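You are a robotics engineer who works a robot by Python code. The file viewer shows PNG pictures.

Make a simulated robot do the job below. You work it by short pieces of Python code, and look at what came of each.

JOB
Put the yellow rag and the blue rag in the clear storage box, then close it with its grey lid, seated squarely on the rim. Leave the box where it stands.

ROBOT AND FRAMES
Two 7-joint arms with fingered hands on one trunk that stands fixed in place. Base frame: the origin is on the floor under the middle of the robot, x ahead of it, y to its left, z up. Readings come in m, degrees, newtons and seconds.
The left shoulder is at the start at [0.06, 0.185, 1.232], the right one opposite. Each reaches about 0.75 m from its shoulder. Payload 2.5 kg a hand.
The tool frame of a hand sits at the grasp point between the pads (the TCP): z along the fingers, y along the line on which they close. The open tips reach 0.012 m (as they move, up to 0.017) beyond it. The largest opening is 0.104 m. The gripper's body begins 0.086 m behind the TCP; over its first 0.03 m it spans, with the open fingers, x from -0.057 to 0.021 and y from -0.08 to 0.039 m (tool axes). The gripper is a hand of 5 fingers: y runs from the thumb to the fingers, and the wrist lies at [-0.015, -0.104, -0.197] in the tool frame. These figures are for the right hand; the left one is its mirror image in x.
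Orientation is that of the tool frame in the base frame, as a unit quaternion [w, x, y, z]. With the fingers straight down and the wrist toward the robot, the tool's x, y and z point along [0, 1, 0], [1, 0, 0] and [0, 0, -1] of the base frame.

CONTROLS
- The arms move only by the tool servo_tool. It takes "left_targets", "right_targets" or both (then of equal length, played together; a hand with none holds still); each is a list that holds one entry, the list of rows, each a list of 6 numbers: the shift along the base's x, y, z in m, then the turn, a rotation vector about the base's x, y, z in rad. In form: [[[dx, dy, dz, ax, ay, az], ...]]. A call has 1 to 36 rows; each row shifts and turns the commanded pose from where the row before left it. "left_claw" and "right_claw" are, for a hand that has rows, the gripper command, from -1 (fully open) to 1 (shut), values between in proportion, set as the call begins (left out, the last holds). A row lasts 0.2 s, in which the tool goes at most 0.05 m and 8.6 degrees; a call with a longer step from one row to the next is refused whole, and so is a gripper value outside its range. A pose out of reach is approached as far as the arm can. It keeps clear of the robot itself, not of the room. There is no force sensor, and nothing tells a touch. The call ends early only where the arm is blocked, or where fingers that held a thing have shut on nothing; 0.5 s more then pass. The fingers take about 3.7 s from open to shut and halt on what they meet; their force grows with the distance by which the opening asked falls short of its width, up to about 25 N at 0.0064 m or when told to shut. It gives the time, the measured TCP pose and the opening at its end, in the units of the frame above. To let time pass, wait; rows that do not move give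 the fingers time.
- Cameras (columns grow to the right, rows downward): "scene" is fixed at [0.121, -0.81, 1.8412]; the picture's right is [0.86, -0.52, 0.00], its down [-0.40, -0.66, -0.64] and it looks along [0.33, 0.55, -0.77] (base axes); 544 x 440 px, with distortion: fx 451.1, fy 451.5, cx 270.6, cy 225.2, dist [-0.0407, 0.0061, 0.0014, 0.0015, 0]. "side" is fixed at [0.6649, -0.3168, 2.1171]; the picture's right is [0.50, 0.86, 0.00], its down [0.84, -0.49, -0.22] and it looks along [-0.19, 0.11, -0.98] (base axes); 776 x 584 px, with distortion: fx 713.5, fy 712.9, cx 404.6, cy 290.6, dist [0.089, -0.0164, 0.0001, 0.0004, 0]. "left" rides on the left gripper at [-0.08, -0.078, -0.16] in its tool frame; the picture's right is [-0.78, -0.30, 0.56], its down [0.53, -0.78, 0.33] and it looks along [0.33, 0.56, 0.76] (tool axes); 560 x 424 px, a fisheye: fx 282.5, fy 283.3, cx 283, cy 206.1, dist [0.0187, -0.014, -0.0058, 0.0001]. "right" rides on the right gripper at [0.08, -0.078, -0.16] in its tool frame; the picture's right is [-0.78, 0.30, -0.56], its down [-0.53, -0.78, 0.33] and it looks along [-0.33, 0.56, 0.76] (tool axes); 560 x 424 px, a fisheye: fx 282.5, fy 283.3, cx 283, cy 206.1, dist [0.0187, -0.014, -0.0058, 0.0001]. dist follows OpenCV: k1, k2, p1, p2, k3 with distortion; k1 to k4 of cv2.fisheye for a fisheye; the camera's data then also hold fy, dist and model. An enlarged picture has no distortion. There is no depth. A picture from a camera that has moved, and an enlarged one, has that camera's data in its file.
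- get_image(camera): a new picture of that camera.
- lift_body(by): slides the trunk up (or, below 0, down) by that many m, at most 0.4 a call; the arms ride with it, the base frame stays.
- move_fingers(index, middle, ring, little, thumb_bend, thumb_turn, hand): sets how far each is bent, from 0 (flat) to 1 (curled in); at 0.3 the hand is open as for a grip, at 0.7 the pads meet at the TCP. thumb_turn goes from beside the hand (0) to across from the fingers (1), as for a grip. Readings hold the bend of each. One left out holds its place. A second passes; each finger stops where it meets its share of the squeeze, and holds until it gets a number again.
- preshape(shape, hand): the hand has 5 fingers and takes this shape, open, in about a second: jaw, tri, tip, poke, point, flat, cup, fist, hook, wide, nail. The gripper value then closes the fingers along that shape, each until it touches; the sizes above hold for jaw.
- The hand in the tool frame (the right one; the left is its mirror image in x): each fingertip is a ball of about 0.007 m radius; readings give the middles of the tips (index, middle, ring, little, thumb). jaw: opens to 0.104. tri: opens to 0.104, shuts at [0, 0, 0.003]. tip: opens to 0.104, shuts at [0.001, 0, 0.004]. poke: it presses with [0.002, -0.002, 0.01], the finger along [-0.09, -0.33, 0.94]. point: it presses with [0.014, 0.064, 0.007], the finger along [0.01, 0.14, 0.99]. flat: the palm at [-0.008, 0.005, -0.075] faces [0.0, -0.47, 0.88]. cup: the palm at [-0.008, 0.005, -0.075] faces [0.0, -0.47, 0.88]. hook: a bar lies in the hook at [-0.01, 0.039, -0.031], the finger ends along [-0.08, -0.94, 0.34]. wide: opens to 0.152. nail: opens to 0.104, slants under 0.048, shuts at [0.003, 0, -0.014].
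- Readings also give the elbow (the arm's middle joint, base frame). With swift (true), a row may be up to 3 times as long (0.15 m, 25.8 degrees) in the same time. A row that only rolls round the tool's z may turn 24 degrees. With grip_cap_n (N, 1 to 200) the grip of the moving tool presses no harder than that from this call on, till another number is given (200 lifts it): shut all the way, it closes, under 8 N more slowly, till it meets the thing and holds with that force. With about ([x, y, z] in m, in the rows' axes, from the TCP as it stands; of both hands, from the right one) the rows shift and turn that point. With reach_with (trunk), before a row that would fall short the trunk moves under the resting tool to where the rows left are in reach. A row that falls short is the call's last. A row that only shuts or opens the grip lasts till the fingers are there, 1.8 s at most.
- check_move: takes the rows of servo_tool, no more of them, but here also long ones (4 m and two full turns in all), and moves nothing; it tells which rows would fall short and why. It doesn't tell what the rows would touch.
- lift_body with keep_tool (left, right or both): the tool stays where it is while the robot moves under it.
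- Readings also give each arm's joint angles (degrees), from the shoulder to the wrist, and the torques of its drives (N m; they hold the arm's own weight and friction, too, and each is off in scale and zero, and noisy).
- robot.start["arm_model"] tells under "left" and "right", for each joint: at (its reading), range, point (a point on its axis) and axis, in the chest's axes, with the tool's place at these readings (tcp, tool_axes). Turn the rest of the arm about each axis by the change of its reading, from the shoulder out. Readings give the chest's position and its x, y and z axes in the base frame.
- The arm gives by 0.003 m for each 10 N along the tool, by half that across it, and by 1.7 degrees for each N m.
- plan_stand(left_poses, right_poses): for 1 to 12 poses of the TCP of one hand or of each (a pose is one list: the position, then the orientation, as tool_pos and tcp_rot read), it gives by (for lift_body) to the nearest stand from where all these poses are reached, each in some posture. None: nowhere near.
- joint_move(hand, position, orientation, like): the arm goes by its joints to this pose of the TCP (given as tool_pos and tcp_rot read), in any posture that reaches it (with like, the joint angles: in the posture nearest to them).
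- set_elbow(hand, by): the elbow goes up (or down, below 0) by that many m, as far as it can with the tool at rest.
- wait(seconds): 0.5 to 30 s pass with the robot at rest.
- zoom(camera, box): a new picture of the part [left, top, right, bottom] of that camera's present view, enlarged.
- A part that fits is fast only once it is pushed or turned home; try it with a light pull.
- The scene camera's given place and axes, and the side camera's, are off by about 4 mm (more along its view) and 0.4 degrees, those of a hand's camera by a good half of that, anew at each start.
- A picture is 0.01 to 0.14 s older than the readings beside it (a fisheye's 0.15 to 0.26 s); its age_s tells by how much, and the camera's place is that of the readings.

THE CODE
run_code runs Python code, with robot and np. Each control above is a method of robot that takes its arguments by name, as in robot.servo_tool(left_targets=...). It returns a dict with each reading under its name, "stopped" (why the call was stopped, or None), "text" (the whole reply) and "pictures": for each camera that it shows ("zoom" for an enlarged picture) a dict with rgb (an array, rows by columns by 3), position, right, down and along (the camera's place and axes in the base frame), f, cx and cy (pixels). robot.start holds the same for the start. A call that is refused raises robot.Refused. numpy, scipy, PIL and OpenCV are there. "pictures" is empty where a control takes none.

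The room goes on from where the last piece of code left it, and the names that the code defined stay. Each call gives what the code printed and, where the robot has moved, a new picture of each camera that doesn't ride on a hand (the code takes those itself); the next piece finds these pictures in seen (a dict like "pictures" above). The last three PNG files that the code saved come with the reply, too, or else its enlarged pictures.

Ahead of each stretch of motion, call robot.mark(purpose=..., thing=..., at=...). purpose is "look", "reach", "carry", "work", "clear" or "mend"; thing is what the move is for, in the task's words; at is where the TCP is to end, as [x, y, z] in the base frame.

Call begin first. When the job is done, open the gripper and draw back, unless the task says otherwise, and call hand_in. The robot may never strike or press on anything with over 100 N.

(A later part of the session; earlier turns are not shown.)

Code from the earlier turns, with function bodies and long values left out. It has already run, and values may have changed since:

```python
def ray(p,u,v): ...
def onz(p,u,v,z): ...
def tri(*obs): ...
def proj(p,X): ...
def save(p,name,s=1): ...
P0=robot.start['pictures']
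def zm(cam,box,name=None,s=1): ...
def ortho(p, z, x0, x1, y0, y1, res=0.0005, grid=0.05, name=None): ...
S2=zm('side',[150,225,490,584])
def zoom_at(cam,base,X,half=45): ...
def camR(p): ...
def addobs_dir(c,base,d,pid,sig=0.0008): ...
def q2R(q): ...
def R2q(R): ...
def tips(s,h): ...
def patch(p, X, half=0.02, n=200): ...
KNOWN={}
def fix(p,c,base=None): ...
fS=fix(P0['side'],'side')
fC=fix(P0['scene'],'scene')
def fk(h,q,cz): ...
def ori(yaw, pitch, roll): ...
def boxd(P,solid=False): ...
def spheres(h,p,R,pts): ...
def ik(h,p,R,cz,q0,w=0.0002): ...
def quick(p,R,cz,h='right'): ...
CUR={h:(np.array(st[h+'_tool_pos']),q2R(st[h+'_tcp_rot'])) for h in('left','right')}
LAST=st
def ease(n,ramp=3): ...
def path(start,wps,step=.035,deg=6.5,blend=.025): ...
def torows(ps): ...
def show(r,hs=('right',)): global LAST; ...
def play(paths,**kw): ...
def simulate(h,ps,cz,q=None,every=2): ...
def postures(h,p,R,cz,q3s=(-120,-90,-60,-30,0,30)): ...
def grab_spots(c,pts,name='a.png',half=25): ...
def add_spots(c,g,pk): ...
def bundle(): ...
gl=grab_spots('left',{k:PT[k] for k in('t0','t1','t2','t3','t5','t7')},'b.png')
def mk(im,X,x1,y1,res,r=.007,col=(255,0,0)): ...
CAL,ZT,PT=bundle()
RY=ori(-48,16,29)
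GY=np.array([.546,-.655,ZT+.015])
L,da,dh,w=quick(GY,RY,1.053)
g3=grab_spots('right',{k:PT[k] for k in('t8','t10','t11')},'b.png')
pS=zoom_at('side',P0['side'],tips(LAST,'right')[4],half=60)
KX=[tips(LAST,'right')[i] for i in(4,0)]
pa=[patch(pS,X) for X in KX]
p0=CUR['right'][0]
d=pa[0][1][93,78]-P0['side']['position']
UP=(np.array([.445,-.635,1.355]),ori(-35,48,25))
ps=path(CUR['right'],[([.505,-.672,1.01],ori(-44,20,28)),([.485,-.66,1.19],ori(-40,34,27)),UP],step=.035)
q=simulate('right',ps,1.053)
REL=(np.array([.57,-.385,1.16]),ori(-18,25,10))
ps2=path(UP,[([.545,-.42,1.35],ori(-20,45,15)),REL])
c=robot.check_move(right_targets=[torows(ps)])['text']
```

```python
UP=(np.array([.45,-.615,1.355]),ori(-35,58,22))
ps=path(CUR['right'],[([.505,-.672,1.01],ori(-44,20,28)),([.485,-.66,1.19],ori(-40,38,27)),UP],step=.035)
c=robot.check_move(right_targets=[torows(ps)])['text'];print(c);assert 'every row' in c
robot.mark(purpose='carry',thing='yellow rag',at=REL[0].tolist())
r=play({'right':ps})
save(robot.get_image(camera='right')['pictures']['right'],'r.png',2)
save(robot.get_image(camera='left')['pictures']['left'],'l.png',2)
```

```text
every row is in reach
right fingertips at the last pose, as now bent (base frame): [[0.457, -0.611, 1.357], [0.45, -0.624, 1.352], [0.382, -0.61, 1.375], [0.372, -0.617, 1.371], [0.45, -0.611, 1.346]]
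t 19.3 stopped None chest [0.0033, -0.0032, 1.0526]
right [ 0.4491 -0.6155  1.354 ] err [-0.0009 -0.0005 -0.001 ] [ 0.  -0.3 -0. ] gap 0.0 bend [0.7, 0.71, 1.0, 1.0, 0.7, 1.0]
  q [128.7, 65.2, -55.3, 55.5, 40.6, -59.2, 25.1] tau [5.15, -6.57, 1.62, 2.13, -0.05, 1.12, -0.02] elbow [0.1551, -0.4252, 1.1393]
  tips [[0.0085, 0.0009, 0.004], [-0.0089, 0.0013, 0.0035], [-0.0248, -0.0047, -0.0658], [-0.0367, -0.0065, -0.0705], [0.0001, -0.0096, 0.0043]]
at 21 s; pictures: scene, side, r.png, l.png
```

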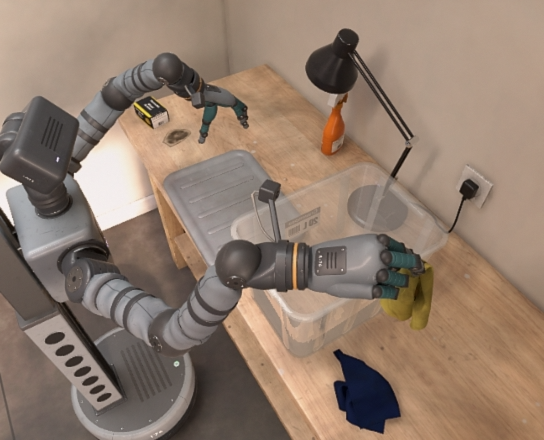

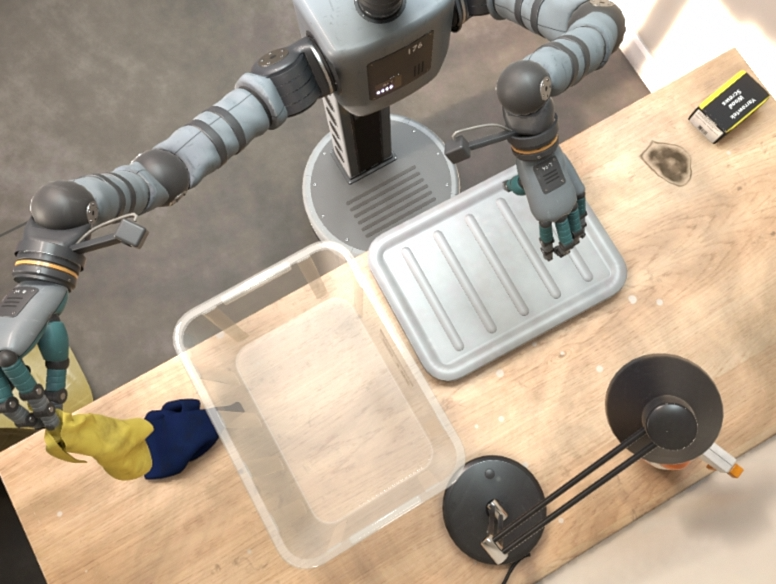

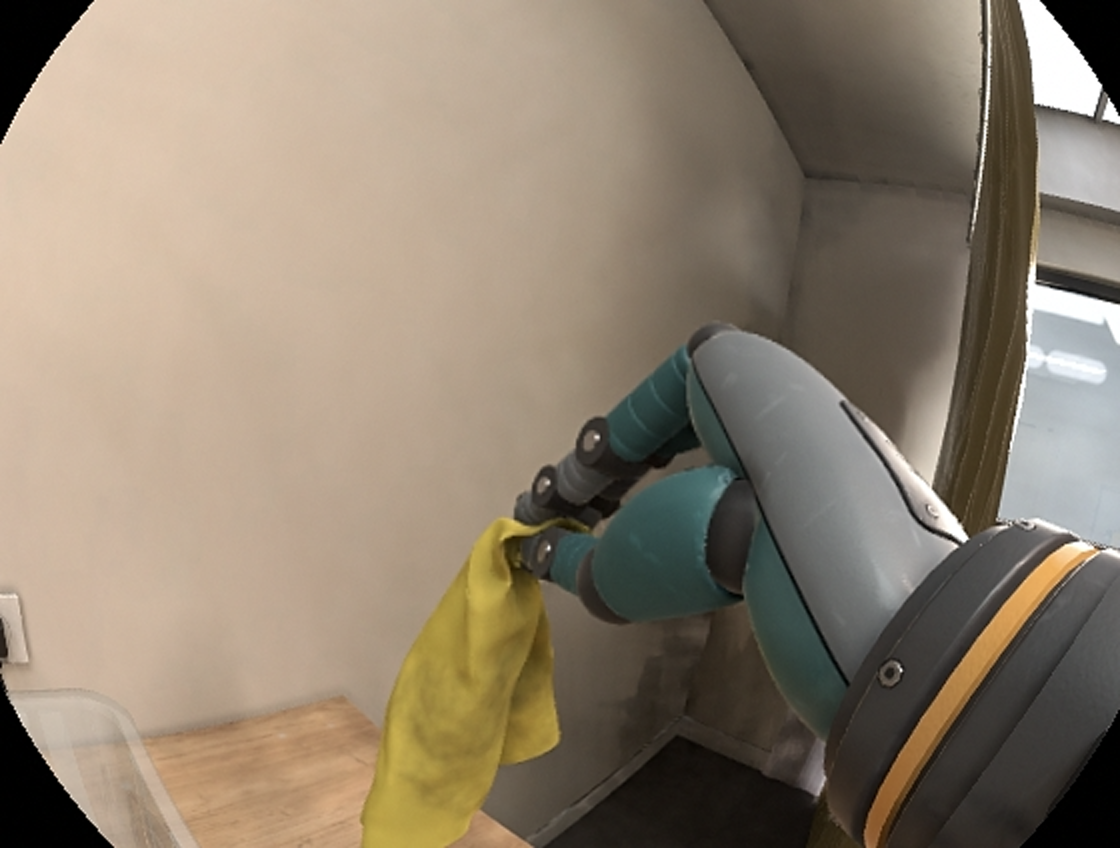

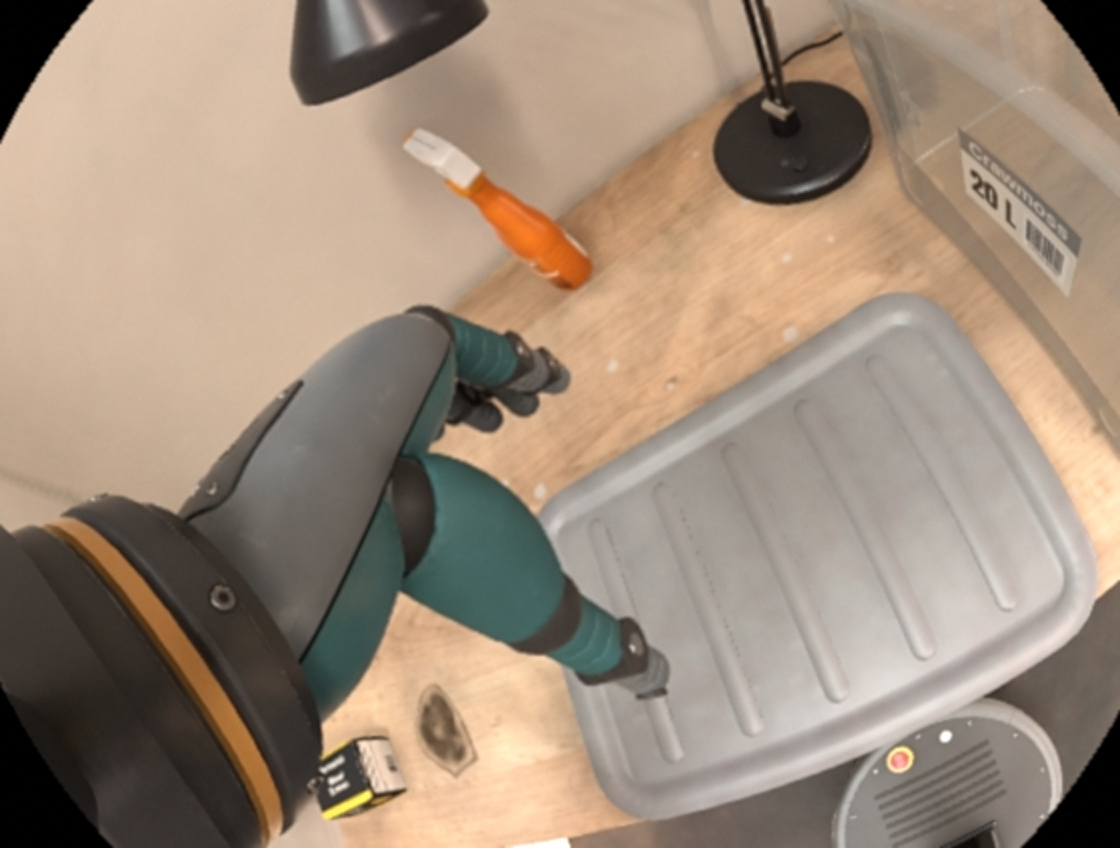

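```python
lo=tri((fS,152,428),(fC,382,311));print(lo,tri((fS,148,474),(fC,405,320)));assert lo[0][2]>1.125
REL=(np.array([.585,-.39,1.10]),ori(-18,20,10))
ps=path(CUR['right'],[([.555,-.42,1.35],ori(-20,48,15)),REL],step=.035,blend=.035);simulate('right',ps,1.053)
postures('right',*REL,1.053,q3s=(-60,-45,-30))
c=robot.check_move(right_targets=[torows(ps)])['text'];print(c)
```

```text
(array([ 0.4732, -0.5831,  1.158 ]), [0.0003, 0.0003]) (array([ 0.5147, -0.6142,  1.1317]), [0.007, 0.007])
0 [ 0.45  -0.615  1.355] [129.  64. -55.  54.  41. -58.  24.] e0.000 L0.487 arm0.139 hand0.224 [ 0.16 -0.42  1.14]
2 [ 0.462 -0.593  1.354] [128.  63. -56.  56.  42. -60.  25.] e0.000 L0.483 arm0.135 hand0.222 [ 0.16 -0.42  1.14]
4 [ 0.491 -0.538  1.353] [127.  60. -57.  59.  43. -64.  28.] e0.000 L0.477 arm0.122 hand0.225 [ 0.17 -0.41  1.15]
6 [ 0.523 -0.48   1.351] [126.  54. -57.  59.  45. -68.  29.] e0.000 L0.477 arm0.107 hand0.232 [ 0.19 -0.39  1.16]
8 [ 0.55  -0.431  1.337] [124.  50. -58.  58.  48. -70.  29.] e0.000 L0.478 arm0.094 hand0.232 [ 0.21 -0.38  1.17]
10 [ 0.563 -0.412  1.284] [119.  52. -59.  64.  51. -73.  31.] e0.000 L0.467 arm0.085 hand0.202 [ 0.21 -0.39  1.15]
12 [ 0.571 -0.404  1.219] [113.  56. -60.  69.  56. -74.  32.] e0.000 L0.454 arm0.067 hand0.159 [ 0.21 -0.4   1.13]
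14 [ 0.579 -0.396  1.153] [106.  58. -61.  72.  59. -74.  33.] e0.000 L0.448 arm0.043 hand0.104 [ 0.21 -0.4   1.11]
16 [ 0.584 -0.391  1.107] [102.  58. -62.  73.  62. -73.  33.] e0.000 L0.447 arm0.022 hand0.073 [ 0.21 -0.41  1.09]
17 [ 0.585 -0.39   1.1  ] [101.  58. -63.  72.  62. -73.  33.] e0.000 L0.447 arm0.019 hand0.069 [ 0.21 -0.41  1.09]
[100.  58. -60.  72.  61. -74.  32.] e0.000 arm0.017 hand0.069 [ 0.213 -0.405  1.09 ]
[ 92.  54. -45.  72.  54. -79.  29.] e0.000 arm0.004 hand0.069 [ 0.227 -0.397  1.072]
[ 85.  49. -30.  72.  45. -85.  24.] e0.000 arm-0.009 hand0.069 [ 0.245 -0.383  1.054]
every row is in reach
right fingertips at the last pose, as now bent (base frame): [[0.59, -0.383, 1.098], [0.585, -0.399, 1.095], [0.549, -0.415, 1.155], [0.542, -0.426, 1.156], [0.578, -0.386, 1.093]]
at 21 s; pictures: scene, side
```

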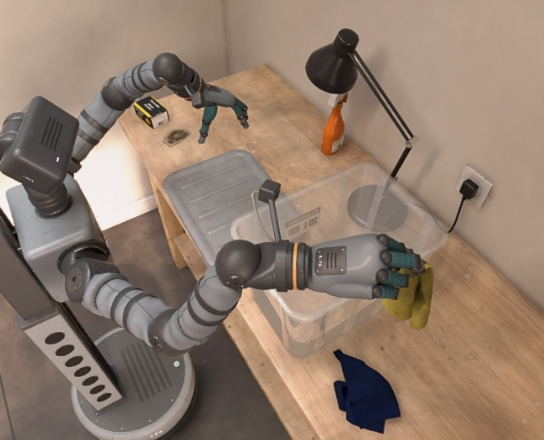

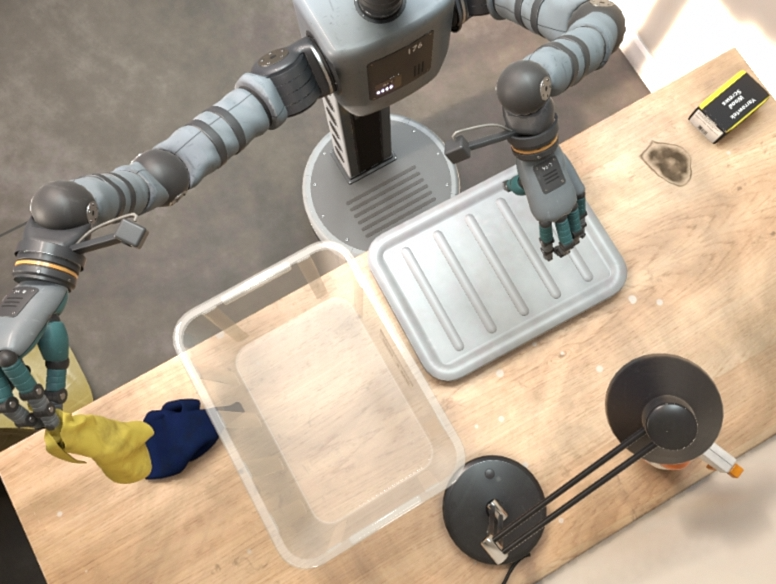

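```python
REL=(np.array([.57,-.395,1.075]),ori(-20,-3,5))
ps=path(CUR['right'],[([.54,-.42,1.355],ori(-22,48,15)),([.565,-.40,1.20],ori(-20,17,10)),REL],step=.035,blend=.03);simulate('right',ps,1.053)
postures('right',*REL,1.053,q3s=(-60,-30))
c=robot.check_move(right_targets=[torows(ps)])['text'];print(c);assert 'every row' in c
q,e=ik('right',*REL,1.053,np.array([110,45,-45,40,60,-85,20.]));S,rr=spheres('right',*REL,fk('right',q,1.053)[2]);assert (boxd(S)-rr).min()>.025
r=play({'right':ps})
save(robot.get_image(camera='right')['pictures']['right'],'r.png',2)
```

```text
0 [ 0.45  -0.615  1.355] [129.  64. -55.  54.  41. -58.  24.] e0.000 L0.487 arm0.139 hand0.224 [ 0.16 -0.42  1.14]
2 [ 0.46  -0.593  1.355] [128.  64. -56.  56.  41. -61.  26.] e0.000 L0.482 arm0.135 hand0.223 [ 0.16 -0.42  1.14]
4 [ 0.487 -0.536  1.355] [127.  60. -57.  60.  43. -66.  28.] e0.000 L0.474 arm0.124 hand0.227 [ 0.17 -0.41  1.15]
6 [ 0.515 -0.475  1.355] [127.  54. -58.  61.  44. -70.  30.] e0.000 L0.473 arm0.110 hand0.236 [ 0.19 -0.39  1.16]
8 [ 0.539 -0.426  1.341] [126.  49. -59.  59.  47. -74.  30.] e0.000 L0.477 arm0.098 hand0.239 [ 0.21 -0.38  1.17]
10 [ 0.551 -0.411  1.287] [124.  48. -59.  56.  52. -80.  26.] e0.000 L0.482 arm0.088 hand0.220 [ 0.22 -0.37  1.17]
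12 [ 0.56  -0.404  1.227] [120.  46. -60.  51.  57. -85.  22.] e0.000 L0.491 arm0.075 hand0.168 [ 0.23 -0.37  1.16]
14 [ 0.566 -0.399  1.162] [116.  44. -61.  46.  60. -88.  18.] e0.000 L0.499 arm0.057 hand0.110 [ 0.24 -0.36  1.15]
16 [ 0.569 -0.396  1.1  ] [112.  42. -63.  40.  62. -90.  15.] e0.000 L0.507 arm0.032 hand0.061 [ 0.25 -0.35  1.14]
18 [ 0.57  -0.395  1.075] [110.  40. -63.  36.  63. -91.  13.] e0.000 L0.512 arm0.021 hand0.047 [ 0.26 -0.35  1.14]
[109.  40. -60.  36.  60. -92.  12.] e0.000 arm0.019 hand0.047 [ 0.264 -0.344  1.134]
[102.  34. -30.  36.  34. -98.   6.] e0.000 arm-0.001 hand0.047 [ 0.281 -0.328  1.117]
every row is in reach
right fingertips at the last pose, as now bent (base frame): [[0.573, -0.387, 1.072], [0.567, -0.403, 1.071], [0.559, -0.424, 1.139], [0.553, -0.434, 1.142], [0.56, -0.391, 1.072]]
Traceback (most recent call last):
  File "code22", line 6, in <module>
    q,e=ik('right',*REL,1.053,np.array([110,45,-45,40,60,-85,20.]));S,rr=spheres('right',*REL,fk('right',q,1.053)[2]);assert (boxd(S)-rr).min()>.025
                                                                                                                             ^^^^^^^^^^^^^^^^^^^^^^^
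AssertionError
at 21 s; pictures: scene, side
```

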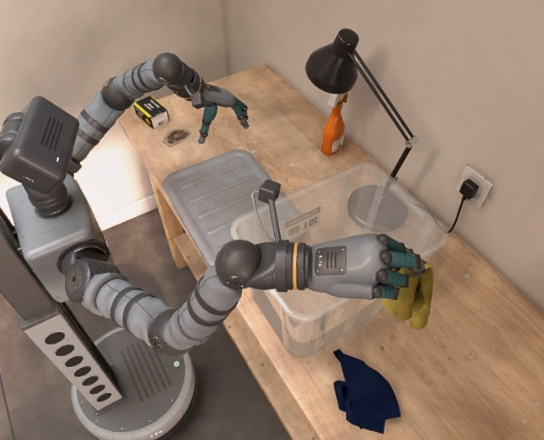

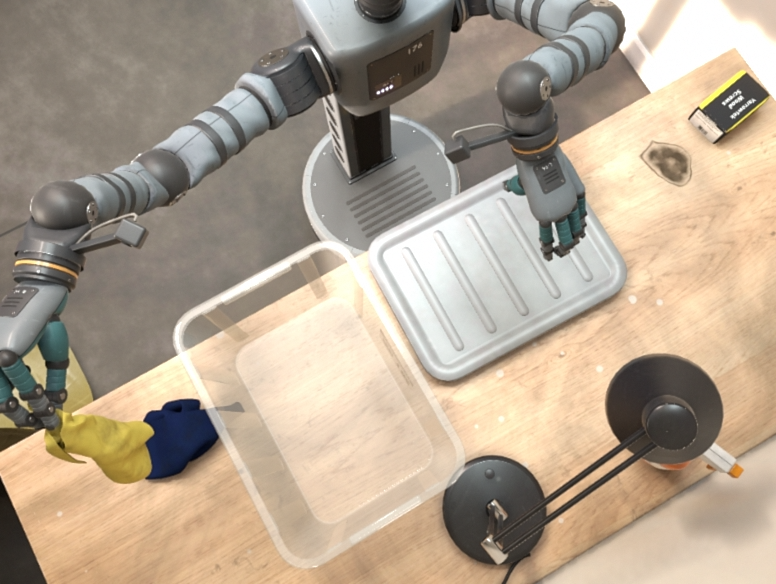

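```python
REL=(np.array([.52,-.395,1.08]),ori(-20,-3,8))
ps=path(CUR['right'],[([.52,-.42,1.355],ori(-22,48,15)),([.525,-.40,1.20],ori(-20,17,10)),REL],step=.035,blend=.03);simulate('right',ps,1.053,every=4)
postures('right',*REL,1.053,q3s=(-60,-30))
c=robot.check_move(right_targets=[torows(ps)])['text'];print(c);assert 'every row' in c
q,e=ik('right',*REL,1.053,np.array([110,45,-45,40,60,-85,20.]));S,rr=spheres('right',*REL,fk('right',q,1.053)[2]);assert (boxd(S)-rr).min()>.025
robot.mark(purpose='carry',thing='yellow rag',at=REL[0].tolist())
r=play({'right':ps})
save(robot.get_image(camera='right')['pictures']['right'],'r.png',2)
```

```text
0 [ 0.45  -0.615  1.355] [129.  64. -55.  54.  41. -58.  24.] e0.000 L0.487 arm0.139 hand0.224 [ 0.16 -0.42  1.14]
4 [ 0.479 -0.535  1.355] [127.  61. -57.  62.  43. -67.  29.] e0.000 L0.470 arm0.127 hand0.228 [ 0.17 -0.41  1.15]
8 [ 0.518 -0.425  1.339] [127.  52. -58.  65.  48. -77.  31.] e0.000 L0.465 arm0.105 hand0.237 [ 0.2  -0.39  1.17]
12 [ 0.524 -0.404  1.228] [121.  53. -59.  63.  60. -90.  26.] e0.000 L0.468 arm0.091 hand0.169 [ 0.21 -0.39  1.15]
16 [ 0.521 -0.396  1.104] [110.  54. -62.  61.  68. -96.  23.] e0.000 L0.473 arm0.047 hand0.060 [ 0.22 -0.39  1.12]
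18 [ 0.52  -0.395  1.08 ] [108.  54. -62.  60.  70. -97.  23.] e0.000 L0.475 arm0.035 hand0.046 [ 0.22 -0.39  1.11]
[106.  54. -60.  60.  68. -98.  22.] e0.000 arm0.033 hand0.046 [ 0.223 -0.393  1.112]
[  94.   46.  -30.   60.   47. -108.   16.] e0.000 arm0.008 hand0.046 [ 0.253 -0.372  1.084]
every row is in reach
right fingertips at the last pose, as now bent (base frame): [[0.523, -0.387, 1.077], [0.518, -0.403, 1.075], [0.508, -0.427, 1.142], [0.502, -0.438, 1.145], [0.51, -0.391, 1.077]]
t 25.2 stopped None chest [0.0043, -0.0011, 1.0527]
right [ 0.5206 -0.3956  1.082 ] err [ 0.0006 -0.0006  0.002 ] [ 0.1 -0.  -0.1] gap 0.0 bend [0.7, 0.71, 1.0, 1.0, 0.7, 1.0]
  q [107.2, 54.5, -60.2, 61.1, 68.8, -98.4, 23.1] tau [8.41, -2.87, 3.1, 1.45, -0.12, 0.77, 0.04] elbow [0.2246, -0.3949, 1.1103]
  tips [[0.0085, 0.0009, 0.004], [-0.0089, 0.0013, 0.0035], [-0.0248, -0.0047, -0.0658], [-0.0367, -0.0065, -0.0705], [0.0001, -0.0096, 0.0043]]
at 26 s; pictures: scene, side, r.png
```

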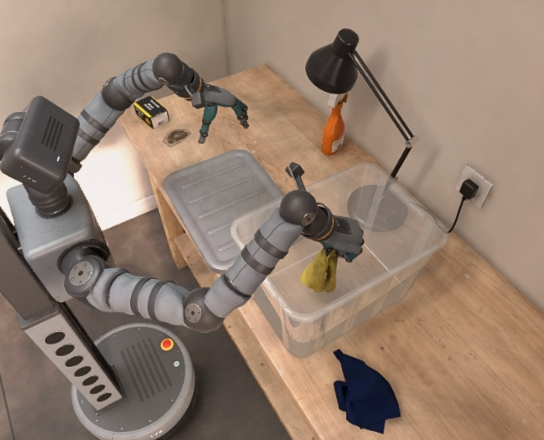

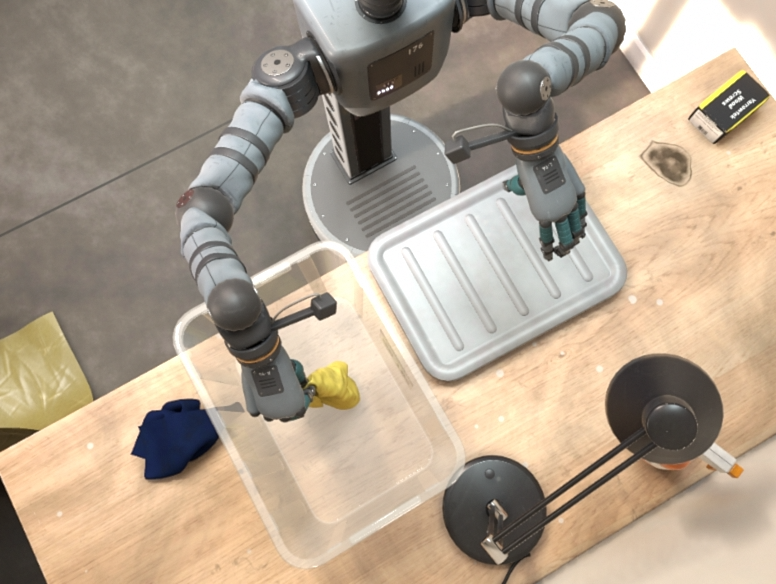

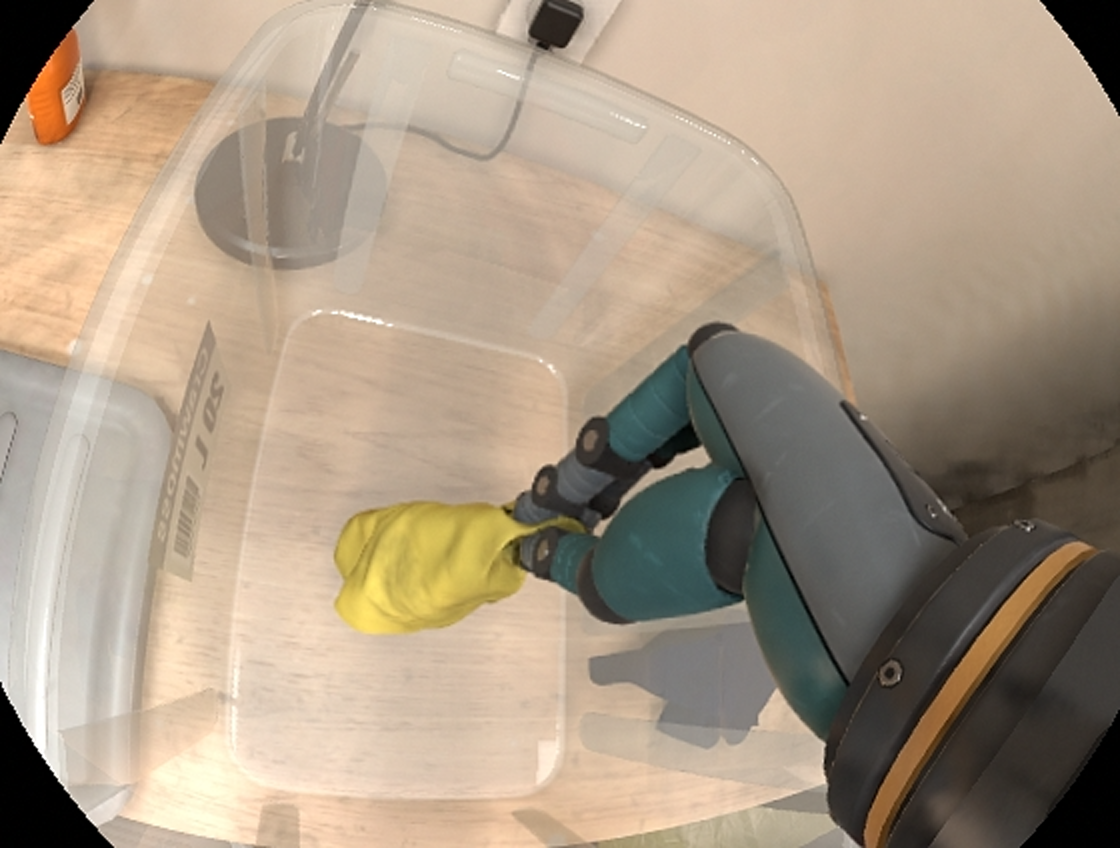

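```python
RIN=robot.get_image(camera='right')['pictures']['right']
robot.mark(purpose='clear',thing='yellow rag',at=REL[0].tolist())
r=play({'right':[CUR['right']]*2},right_claw=0.1)
save(robot.get_image(camera='right')['pictures']['right'],'r.png',2)
RB=ori(-28,8,17);GB=np.array([.45,-.635,ZT+.0145])
ps=path(CUR['right'],[([.505,-.43,1.20],ori(-22,10,10)),([.44,-.645,1.185],ori(-28,20,17)),([.44,-.645,1.03],ori(-28,12,17)),(GB+[0,0,.005],RB)],step=.038,blend=.03)
simulate('right',ps,1.053)
print(min(boxd(p+np.array([[.009,.052,.004],[-.009,.052,.004],[0,-.052,.003],[-.04,.02,-.03]])@R.T).min() for p,R in ps))
print(robot.check_move(right_targets=[torows(ps)])['text'])
```

```text
t 27.2 stopped None chest [0.0043, -0.001, 1.0527]
right [ 0.5208 -0.3953  1.0821] err [ 0.0008 -0.0003  0.0021] [ 0.1 -0.  -0.1] gap 0.0468 bend [0.52, 0.51, 0.95, 0.96, 0.52, 1.0]
  q [107.2, 54.5, -60.2, 61.1, 68.7, -98.4, 23.1] tau [8.92, -3.04, 3.0, 1.06, -0.12, 0.69, 0.0] elbow [0.2246, -0.3949, 1.1103]
  tips [[0.0095, 0.0309, 0.0042], [-0.0095, 0.0304, 0.0038], [-0.0252, -0.0082, -0.0563], [-0.0353, -0.0079, -0.0623], [0.0004, -0.0324, 0.003]]
0 [ 0.52  -0.395  1.08 ] [107.  54. -60.  60.  69. -97.  22.] e0.000 L0.475 arm0.034 hand0.046 [ 0.22 -0.39  1.11]
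2 [ 0.517 -0.403  1.106] [110.  53. -60.  58.  67. -98.  21.] e0.000 L0.478 arm0.048 hand0.056 [ 0.22 -0.39  1.12]
4 [ 0.508 -0.424  1.169] [119.  51. -60.  52.  63. -98.  18.] e0.000 L0.490 arm0.081 hand0.104 [ 0.21 -0.39  1.15]
6 [ 0.492 -0.473  1.196] [124.  53. -59.  45.  60. -95.  11.] e0.000 L0.500 arm0.101 hand0.126 [ 0.2  -0.39  1.16]
8 [ 0.471 -0.543  1.192] [129.  56. -59.  33.  59. -89.   0.] e0.000 L0.515 arm0.117 hand0.127 [ 0.18 -0.4   1.16]
10 [ 0.45  -0.612  1.185] [138.  52. -60.   9.  56. -78. -15.] e0.007 L0.527 arm0.138 hand0.147 [ 0.17 -0.39  1.19]
12 [ 0.44  -0.644  1.142] [134.  58. -58.   9.  59. -75. -19.] e0.008 L0.527 arm0.128 hand0.139 [ 0.17 -0.4   1.17]
14 [ 0.44  -0.645  1.069] [127.  59. -56.   2.  62. -73. -26.] e0.001 L0.526 arm0.101 hand0.092 [ 0.18 -0.41  1.15]
16 [ 0.443 -0.642  0.995] [113.  62. -50.   2.  68. -71. -30.] e0.008 L0.526 arm0.075 hand0.035 [ 0.19 -0.42  1.12]
18 [ 0.448 -0.637  0.927] [ 99.  62. -44.   2.  75. -68. -33.] e0.011 L0.526 arm0.064 hand0.019 [ 0.19 -0.42  1.09]
20 [ 0.45  -0.635  0.9  ] [ 93.  62. -41.   2.  78. -66. -34.] e0.011 L0.526 arm0.066 hand0.027 [ 0.2  -0.42  1.07]
0.05797916636963784
right hand would fall short: row 10, 11 (row 10: the arm is stretched; short by 0.02 m and 1.0 degrees; another posture of the arm reaches the last pose; with reach_with the robot looks for a place from which the rows are in reach)
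right fingertips at the last pose, as now bent (base frame): [[0.481, -0.642, 0.903], [0.473, -0.657, 0.898], [0.418, -0.663, 0.945], [0.411, -0.673, 0.947], [0.423, -0.618, 0.893]]
at 27 s; pictures: scene, side, r.png
```

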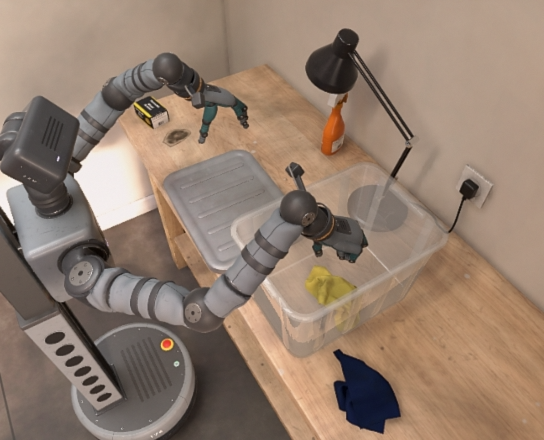

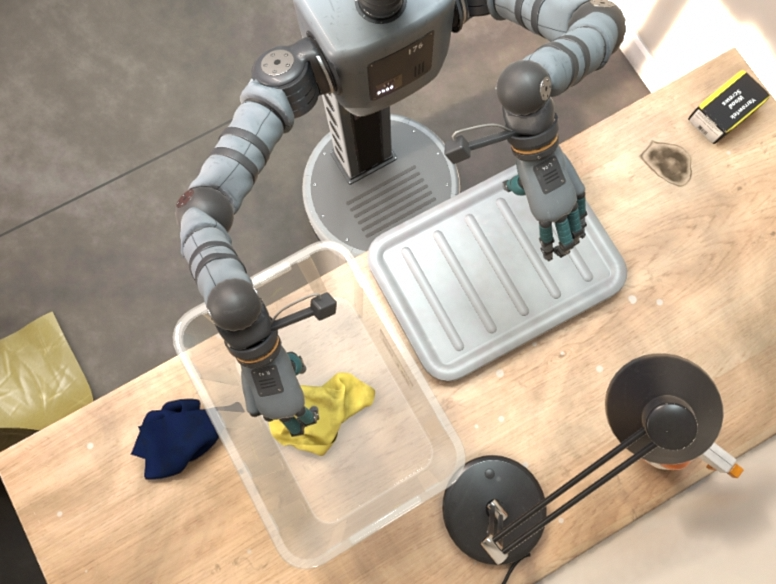

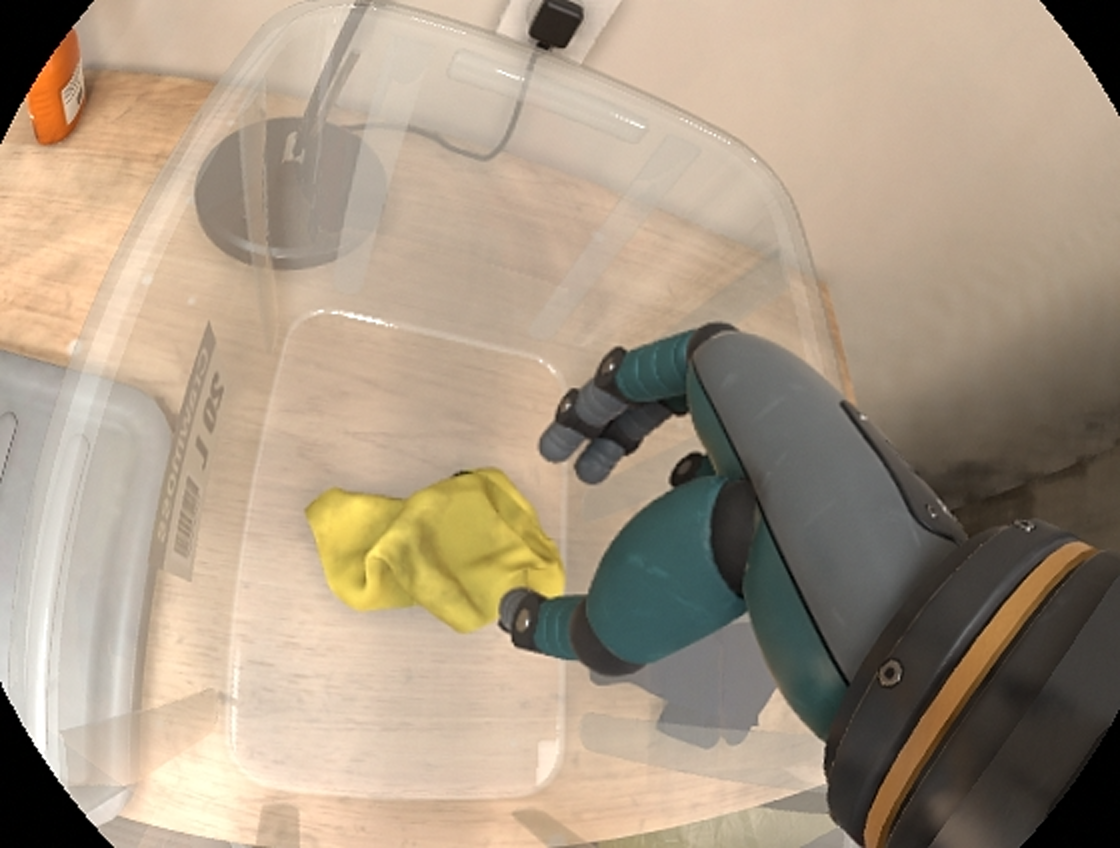

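```python
g4=grab_spots('right',{k:PT[k] for k in('t3','t5','t6','t8','t9')},'b.png')
CAL,ZT,PT=bundle()
a=ortho(fix(S2,'side'),1.117,0.3,0.78,-0.58,-0.2,res=0.0006)
b=ortho(fix(g4[0],'right',g4[0]),1.117,0.3,0.78,-0.58,-0.2,res=0.0006)
save(np.hstack([a,b]),'a.png')
RB=ori(-24,15,14);GB=np.array([.447,-.63,ZT+.0145])
ps=path(CUR['right'],[([.505,-.43,1.20],ori(-22,12,10)),([.435,-.64,1.185],ori(-26,28,15)),([.435,-.642,1.03],ori(-24,22,15)),(GB+[0,0,.009],RB)],step=.038,blend=.03)
simulate('right',ps,1.053)
print(min(boxd(p+np.array([[.009,.052,.004],[-.009,.052,.004],[0,-.052,.003],[-.04,.02,-.03]])@R.T).min() for p,R in ps))
print(robot.check_move(right_targets=[torows(ps+[(GB,RB)])])['text'])
```

```text
cost 16.858592107567738 n 270 table 0.8800831418747467 +- 0.0015365987739746456
side [-0.0004 -0.0019  0.0002] [-0.154   0.1951 -0.1015]
scene [-0.002   0.0007  0.0051] [-0.1052 -0.1475  0.2015]
left [-0.0018  0.002  -0.0011] [-0.1139  0.0758  0.0834]
right [-0.001  -0.003  -0.0025] [0.1784 0.138  0.062 ]
0 [ 0.52  -0.395  1.08 ] [107.  54. -60.  60.  69. -97.  22.] e0.000 L0.475 arm0.034 hand0.046 [ 0.22 -0.39  1.11]
2 [ 0.517 -0.402  1.106] [110.  54. -60.  59.  67. -98.  22.] e0.000 L0.477 arm0.048 hand0.056 [ 0.22 -0.39  1.12]
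4 [ 0.508 -0.423  1.168] [118.  53. -59.  55.  63. -97.  19.] e0.000 L0.484 arm0.080 hand0.104 [ 0.21 -0.39  1.14]
6 [ 0.491 -0.471  1.196] [122.  57. -58.  53.  61. -93.  14.] e0.000 L0.488 arm0.101 hand0.127 [ 0.19 -0.4   1.15]
8 [ 0.468 -0.54   1.192] [122.  63. -56.  50.  61. -87.   6.] e0.000 L0.493 arm0.115 hand0.123 [ 0.17 -0.42  1.13]
10 [ 0.446 -0.607  1.185] [125.  66. -54.  39.  61. -80.  -5.] e0.000 L0.508 arm0.128 hand0.138 [ 0.15 -0.43  1.13]
12 [ 0.435 -0.639  1.143] [118.  73. -53.  39.  68. -75.  -9.] e0.000 L0.508 arm0.128 hand0.128 [ 0.14 -0.44  1.11]
14 [ 0.435 -0.641  1.071] [101.  83. -57.  49.  84. -66.  -8.] e0.000 L0.495 arm0.120 hand0.073 [ 0.11 -0.45  1.07]
16 [ 0.438 -0.639  0.998] [ 89.  88. -66.  53.  99. -55. -10.] e0.000 L0.487 arm0.103 hand0.022 [ 0.08 -0.45  1.06]
18 [ 0.444 -0.633  0.93 ] [ 81.  89. -73.  54. 110. -46. -13.] e0.000 L0.487 arm0.094 hand0.018 [ 0.08 -0.45  1.05]
20 [ 0.447 -0.63   0.904] [ 78.  88. -76.  53. 114. -43. -15.] e0.000 L0.488 arm0.097 hand0.017 [ 0.09 -0.45  1.05]
0.05374047073929449
every row is in reach
right fingertips at the last pose, as now bent (base frame): [[0.478, -0.635, 0.901], [0.471, -0.651, 0.897], [0.412, -0.655, 0.939], [0.405, -0.665, 0.942], [0.42, -0.615, 0.884]]
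at 27 s; pictures: scene, side, b.png, a.png
```

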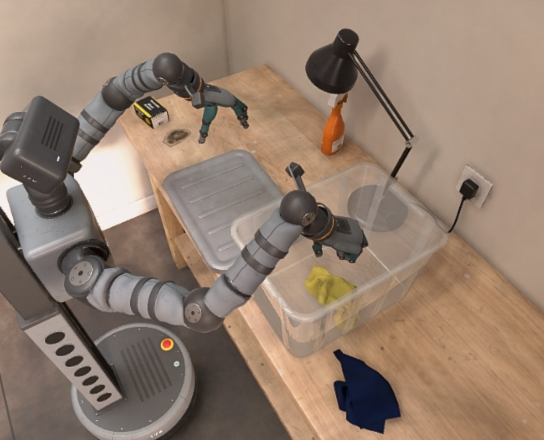

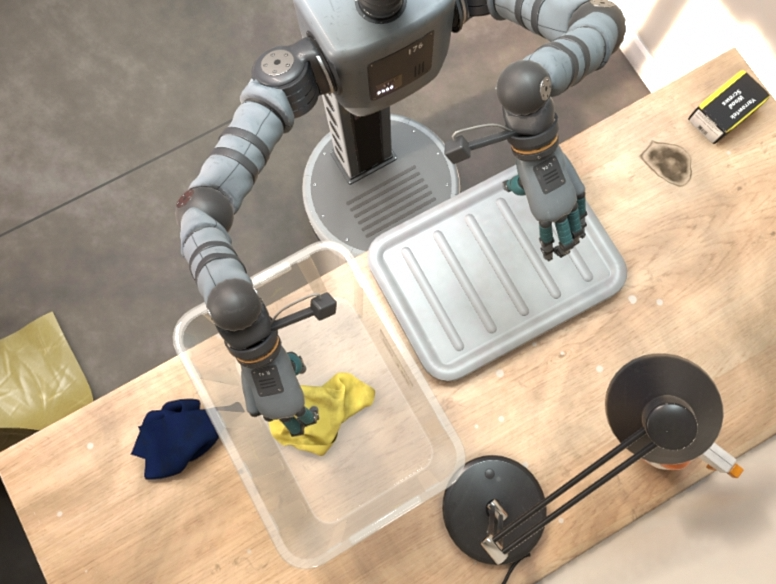

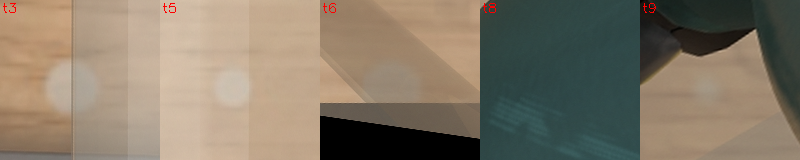

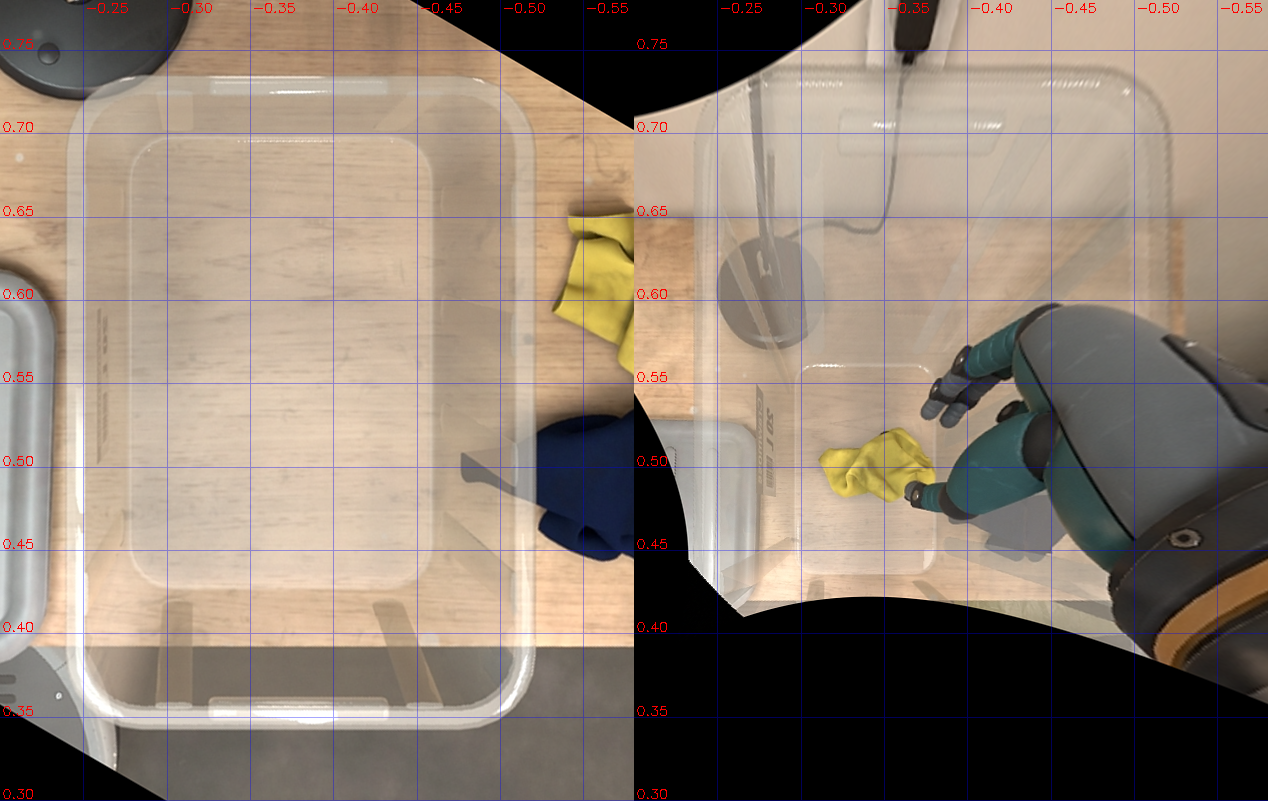

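```python
add_spots('right',g4,{'t3':(72,87),'t5':(233,88),'t6':(391,86),'t9':(706,91)})
ZR=1.119
RB=ori(-16,14,14);GB=np.array([.447,-.63,ZT+.0145])
ps=path(CUR['right'],[([.505,-.43,1.20],ori(-20,12,10)),([.43,-.64,1.185],ori(-22,30,15)),([.435,-.642,1.03],ori(-18,22,15)),(GB+[0,0,.009],RB)],step=.038,blend=.03)
simulate('right',ps,1.053,every=3)
c=robot.check_move(right_targets=[torows(ps+[(GB,RB)])])['text'];print(c);assert 'every row' in c
assert min(quick(p,R,1.053)[2] for p,R in ps)>.024
robot.mark(purpose='reach',thing='blue rag',at=GB.tolist())
r=play({'right':ps},right_claw=-0.5)
save(robot.get_image(camera='right')['pictures']['right'],'r.png',2)
```

```text
0 [ 0.52  -0.395  1.08 ] [107.  54. -60.  60.  69. -97.  22.] e0.000 L0.475 arm0.032 hand0.045 [ 0.22 -0.39  1.11]
3 [ 0.513 -0.411  1.136] [114.  53. -59.  57.  66. -98.  20.] e0.000 L0.480 arm0.063 hand0.075 [ 0.22 -0.39  1.13]
6 [ 0.49  -0.471  1.196] [122.  57. -57.  52.  62. -93.  12.] e0.000 L0.489 arm0.100 hand0.125 [ 0.19 -0.4   1.15]
9 [ 0.454 -0.574  1.19 ] [123.  66. -54.  45.  64. -83.  -2.] e0.000 L0.501 arm0.123 hand0.126 [ 0.16 -0.43  1.13]
12 [ 0.432 -0.639  1.144] [119.  72. -51.  34.  70. -76. -17.] e0.000 L0.514 arm0.131 hand0.130 [ 0.14 -0.44  1.11]
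15 [ 0.435 -0.641  1.035] [ 95.  82. -54.  41.  94. -67. -21.] e0.000 L0.506 arm0.118 hand0.054 [ 0.11 -0.45  1.07]
18 [ 0.444 -0.633  0.93 ] [ 76.  82. -60.  39. 113. -57. -29.] e0.000 L0.508 arm0.106 hand0.032 [ 0.11 -0.45  1.05]
20 [ 0.447 -0.63   0.904] [ 73.  81. -61.  37. 116. -56. -32.] e0.000 L0.511 arm0.107 hand0.034 [ 0.12 -0.45  1.04]
every row is in reach
right fingertips at the last pose, as now bent (base frame): [[0.479, -0.631, 0.9], [0.474, -0.648, 0.896], [0.417, -0.66, 0.94], [0.411, -0.671, 0.943], [0.418, -0.619, 0.884]]
t 31.8 stopped None chest [0.0032, -0.0018, 1.0528]
right [ 0.4457 -0.6299  0.9039] err [-0.0013  0.0001  0.0003] [ 0.2  0.  -0.4] gap 0.0783 bend [0.4, 0.4, 0.95, 0.96, 0.4, 0.99]
  q [71.3, 83.4, -62.0, 41.8, 117.7, -54.5, -29.9] tau [5.39, 2.96, 3.62, 0.15, 0.38, 0.52, -0.09] elbow [0.1103, -0.4484, 1.0466]
  tips [[0.0087, 0.0458, 0.0046], [-0.0084, 0.0454, 0.0037], [-0.0252, -0.0082, -0.0563], [-0.0353, -0.0079, -0.0623], [-0.0006, -0.0465, 0.0025]]
at 32 s; pictures: scene, side, r.png
```

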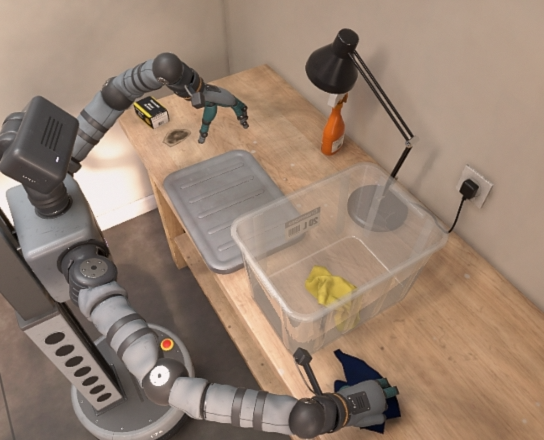

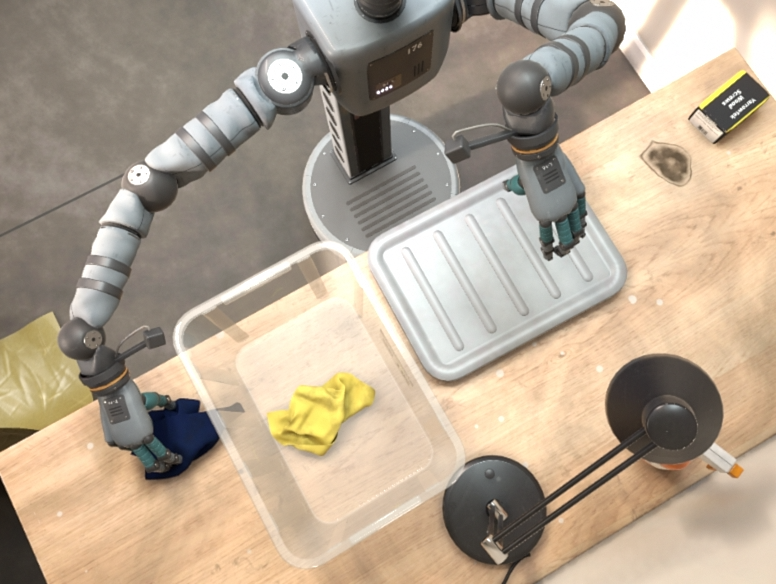

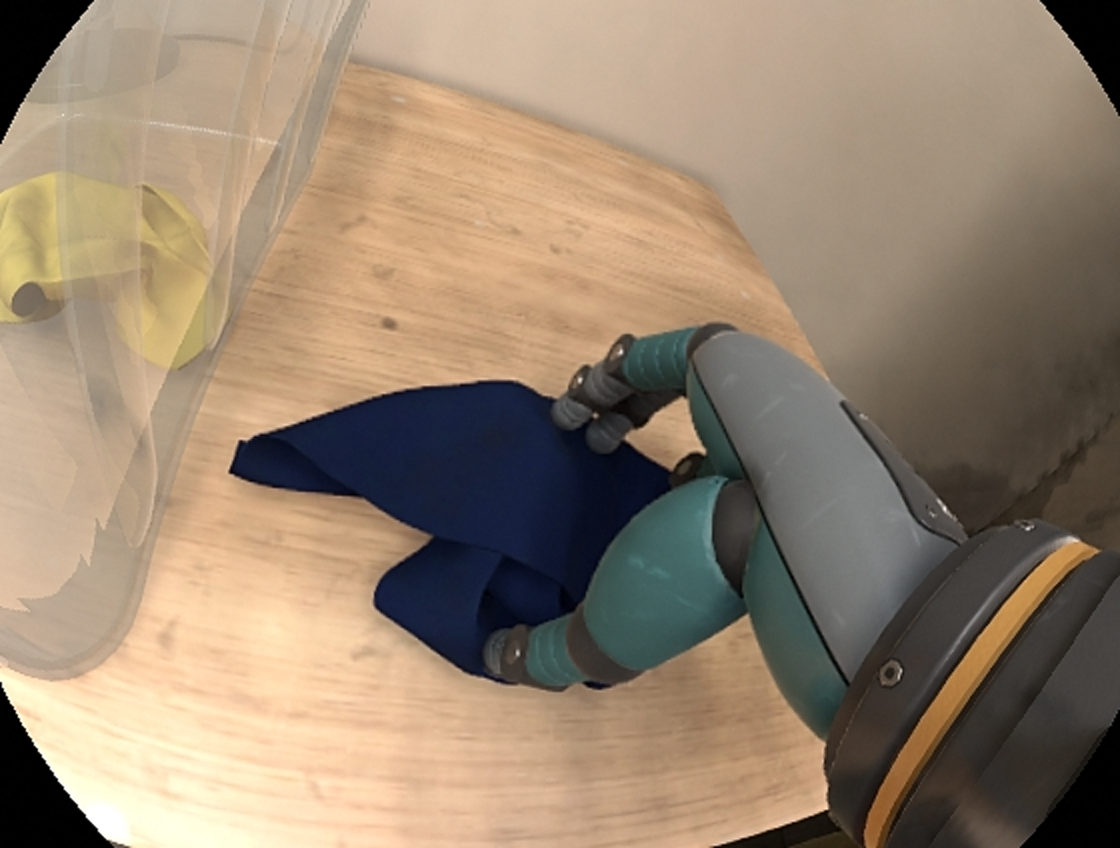

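```python
g5=grab_spots('right',{k:PT[k] for k in('t6','t8','t9')},'b.png')
p0=CUR['right'][0]
ps=[(p0+np.array([0,0,-.0085])*min(1,i/11),RB) for i in range(16)]
r=play({'right':ps},right_claw=1)
save(robot.get_image(camera='right')['pictures']['right'],'r.png',2)
```

```text
t 37.9 stopped None chest [0.0032, -0.0012, 1.053]
right [ 0.4471 -0.6289  0.8992] err [0.0001 0.0011 0.0041] [ 0.2 -0.4 -0.4] gap 0.0002 bend [0.7, 0.71, 1.0, 1.0, 0.67, 1.0]
  q [69.8, 82.8, -61.8, 40.7, 119.5, -53.6, -31.5] tau [2.38, 2.24, 1.01, -0.14, -0.44, 0.04, -0.19] elbow [0.1106, -0.4506, 1.0455]
  tips [[0.0097, 0.0026, 0.0042], [-0.0092, 0.0034, 0.0054], [-0.0256, -0.0037, -0.0661], [-0.0371, -0.0061, -0.071], [0.0004, -0.0134, 0.0039]]
at 38 s; pictures: scene, side, b.png, r.png
```

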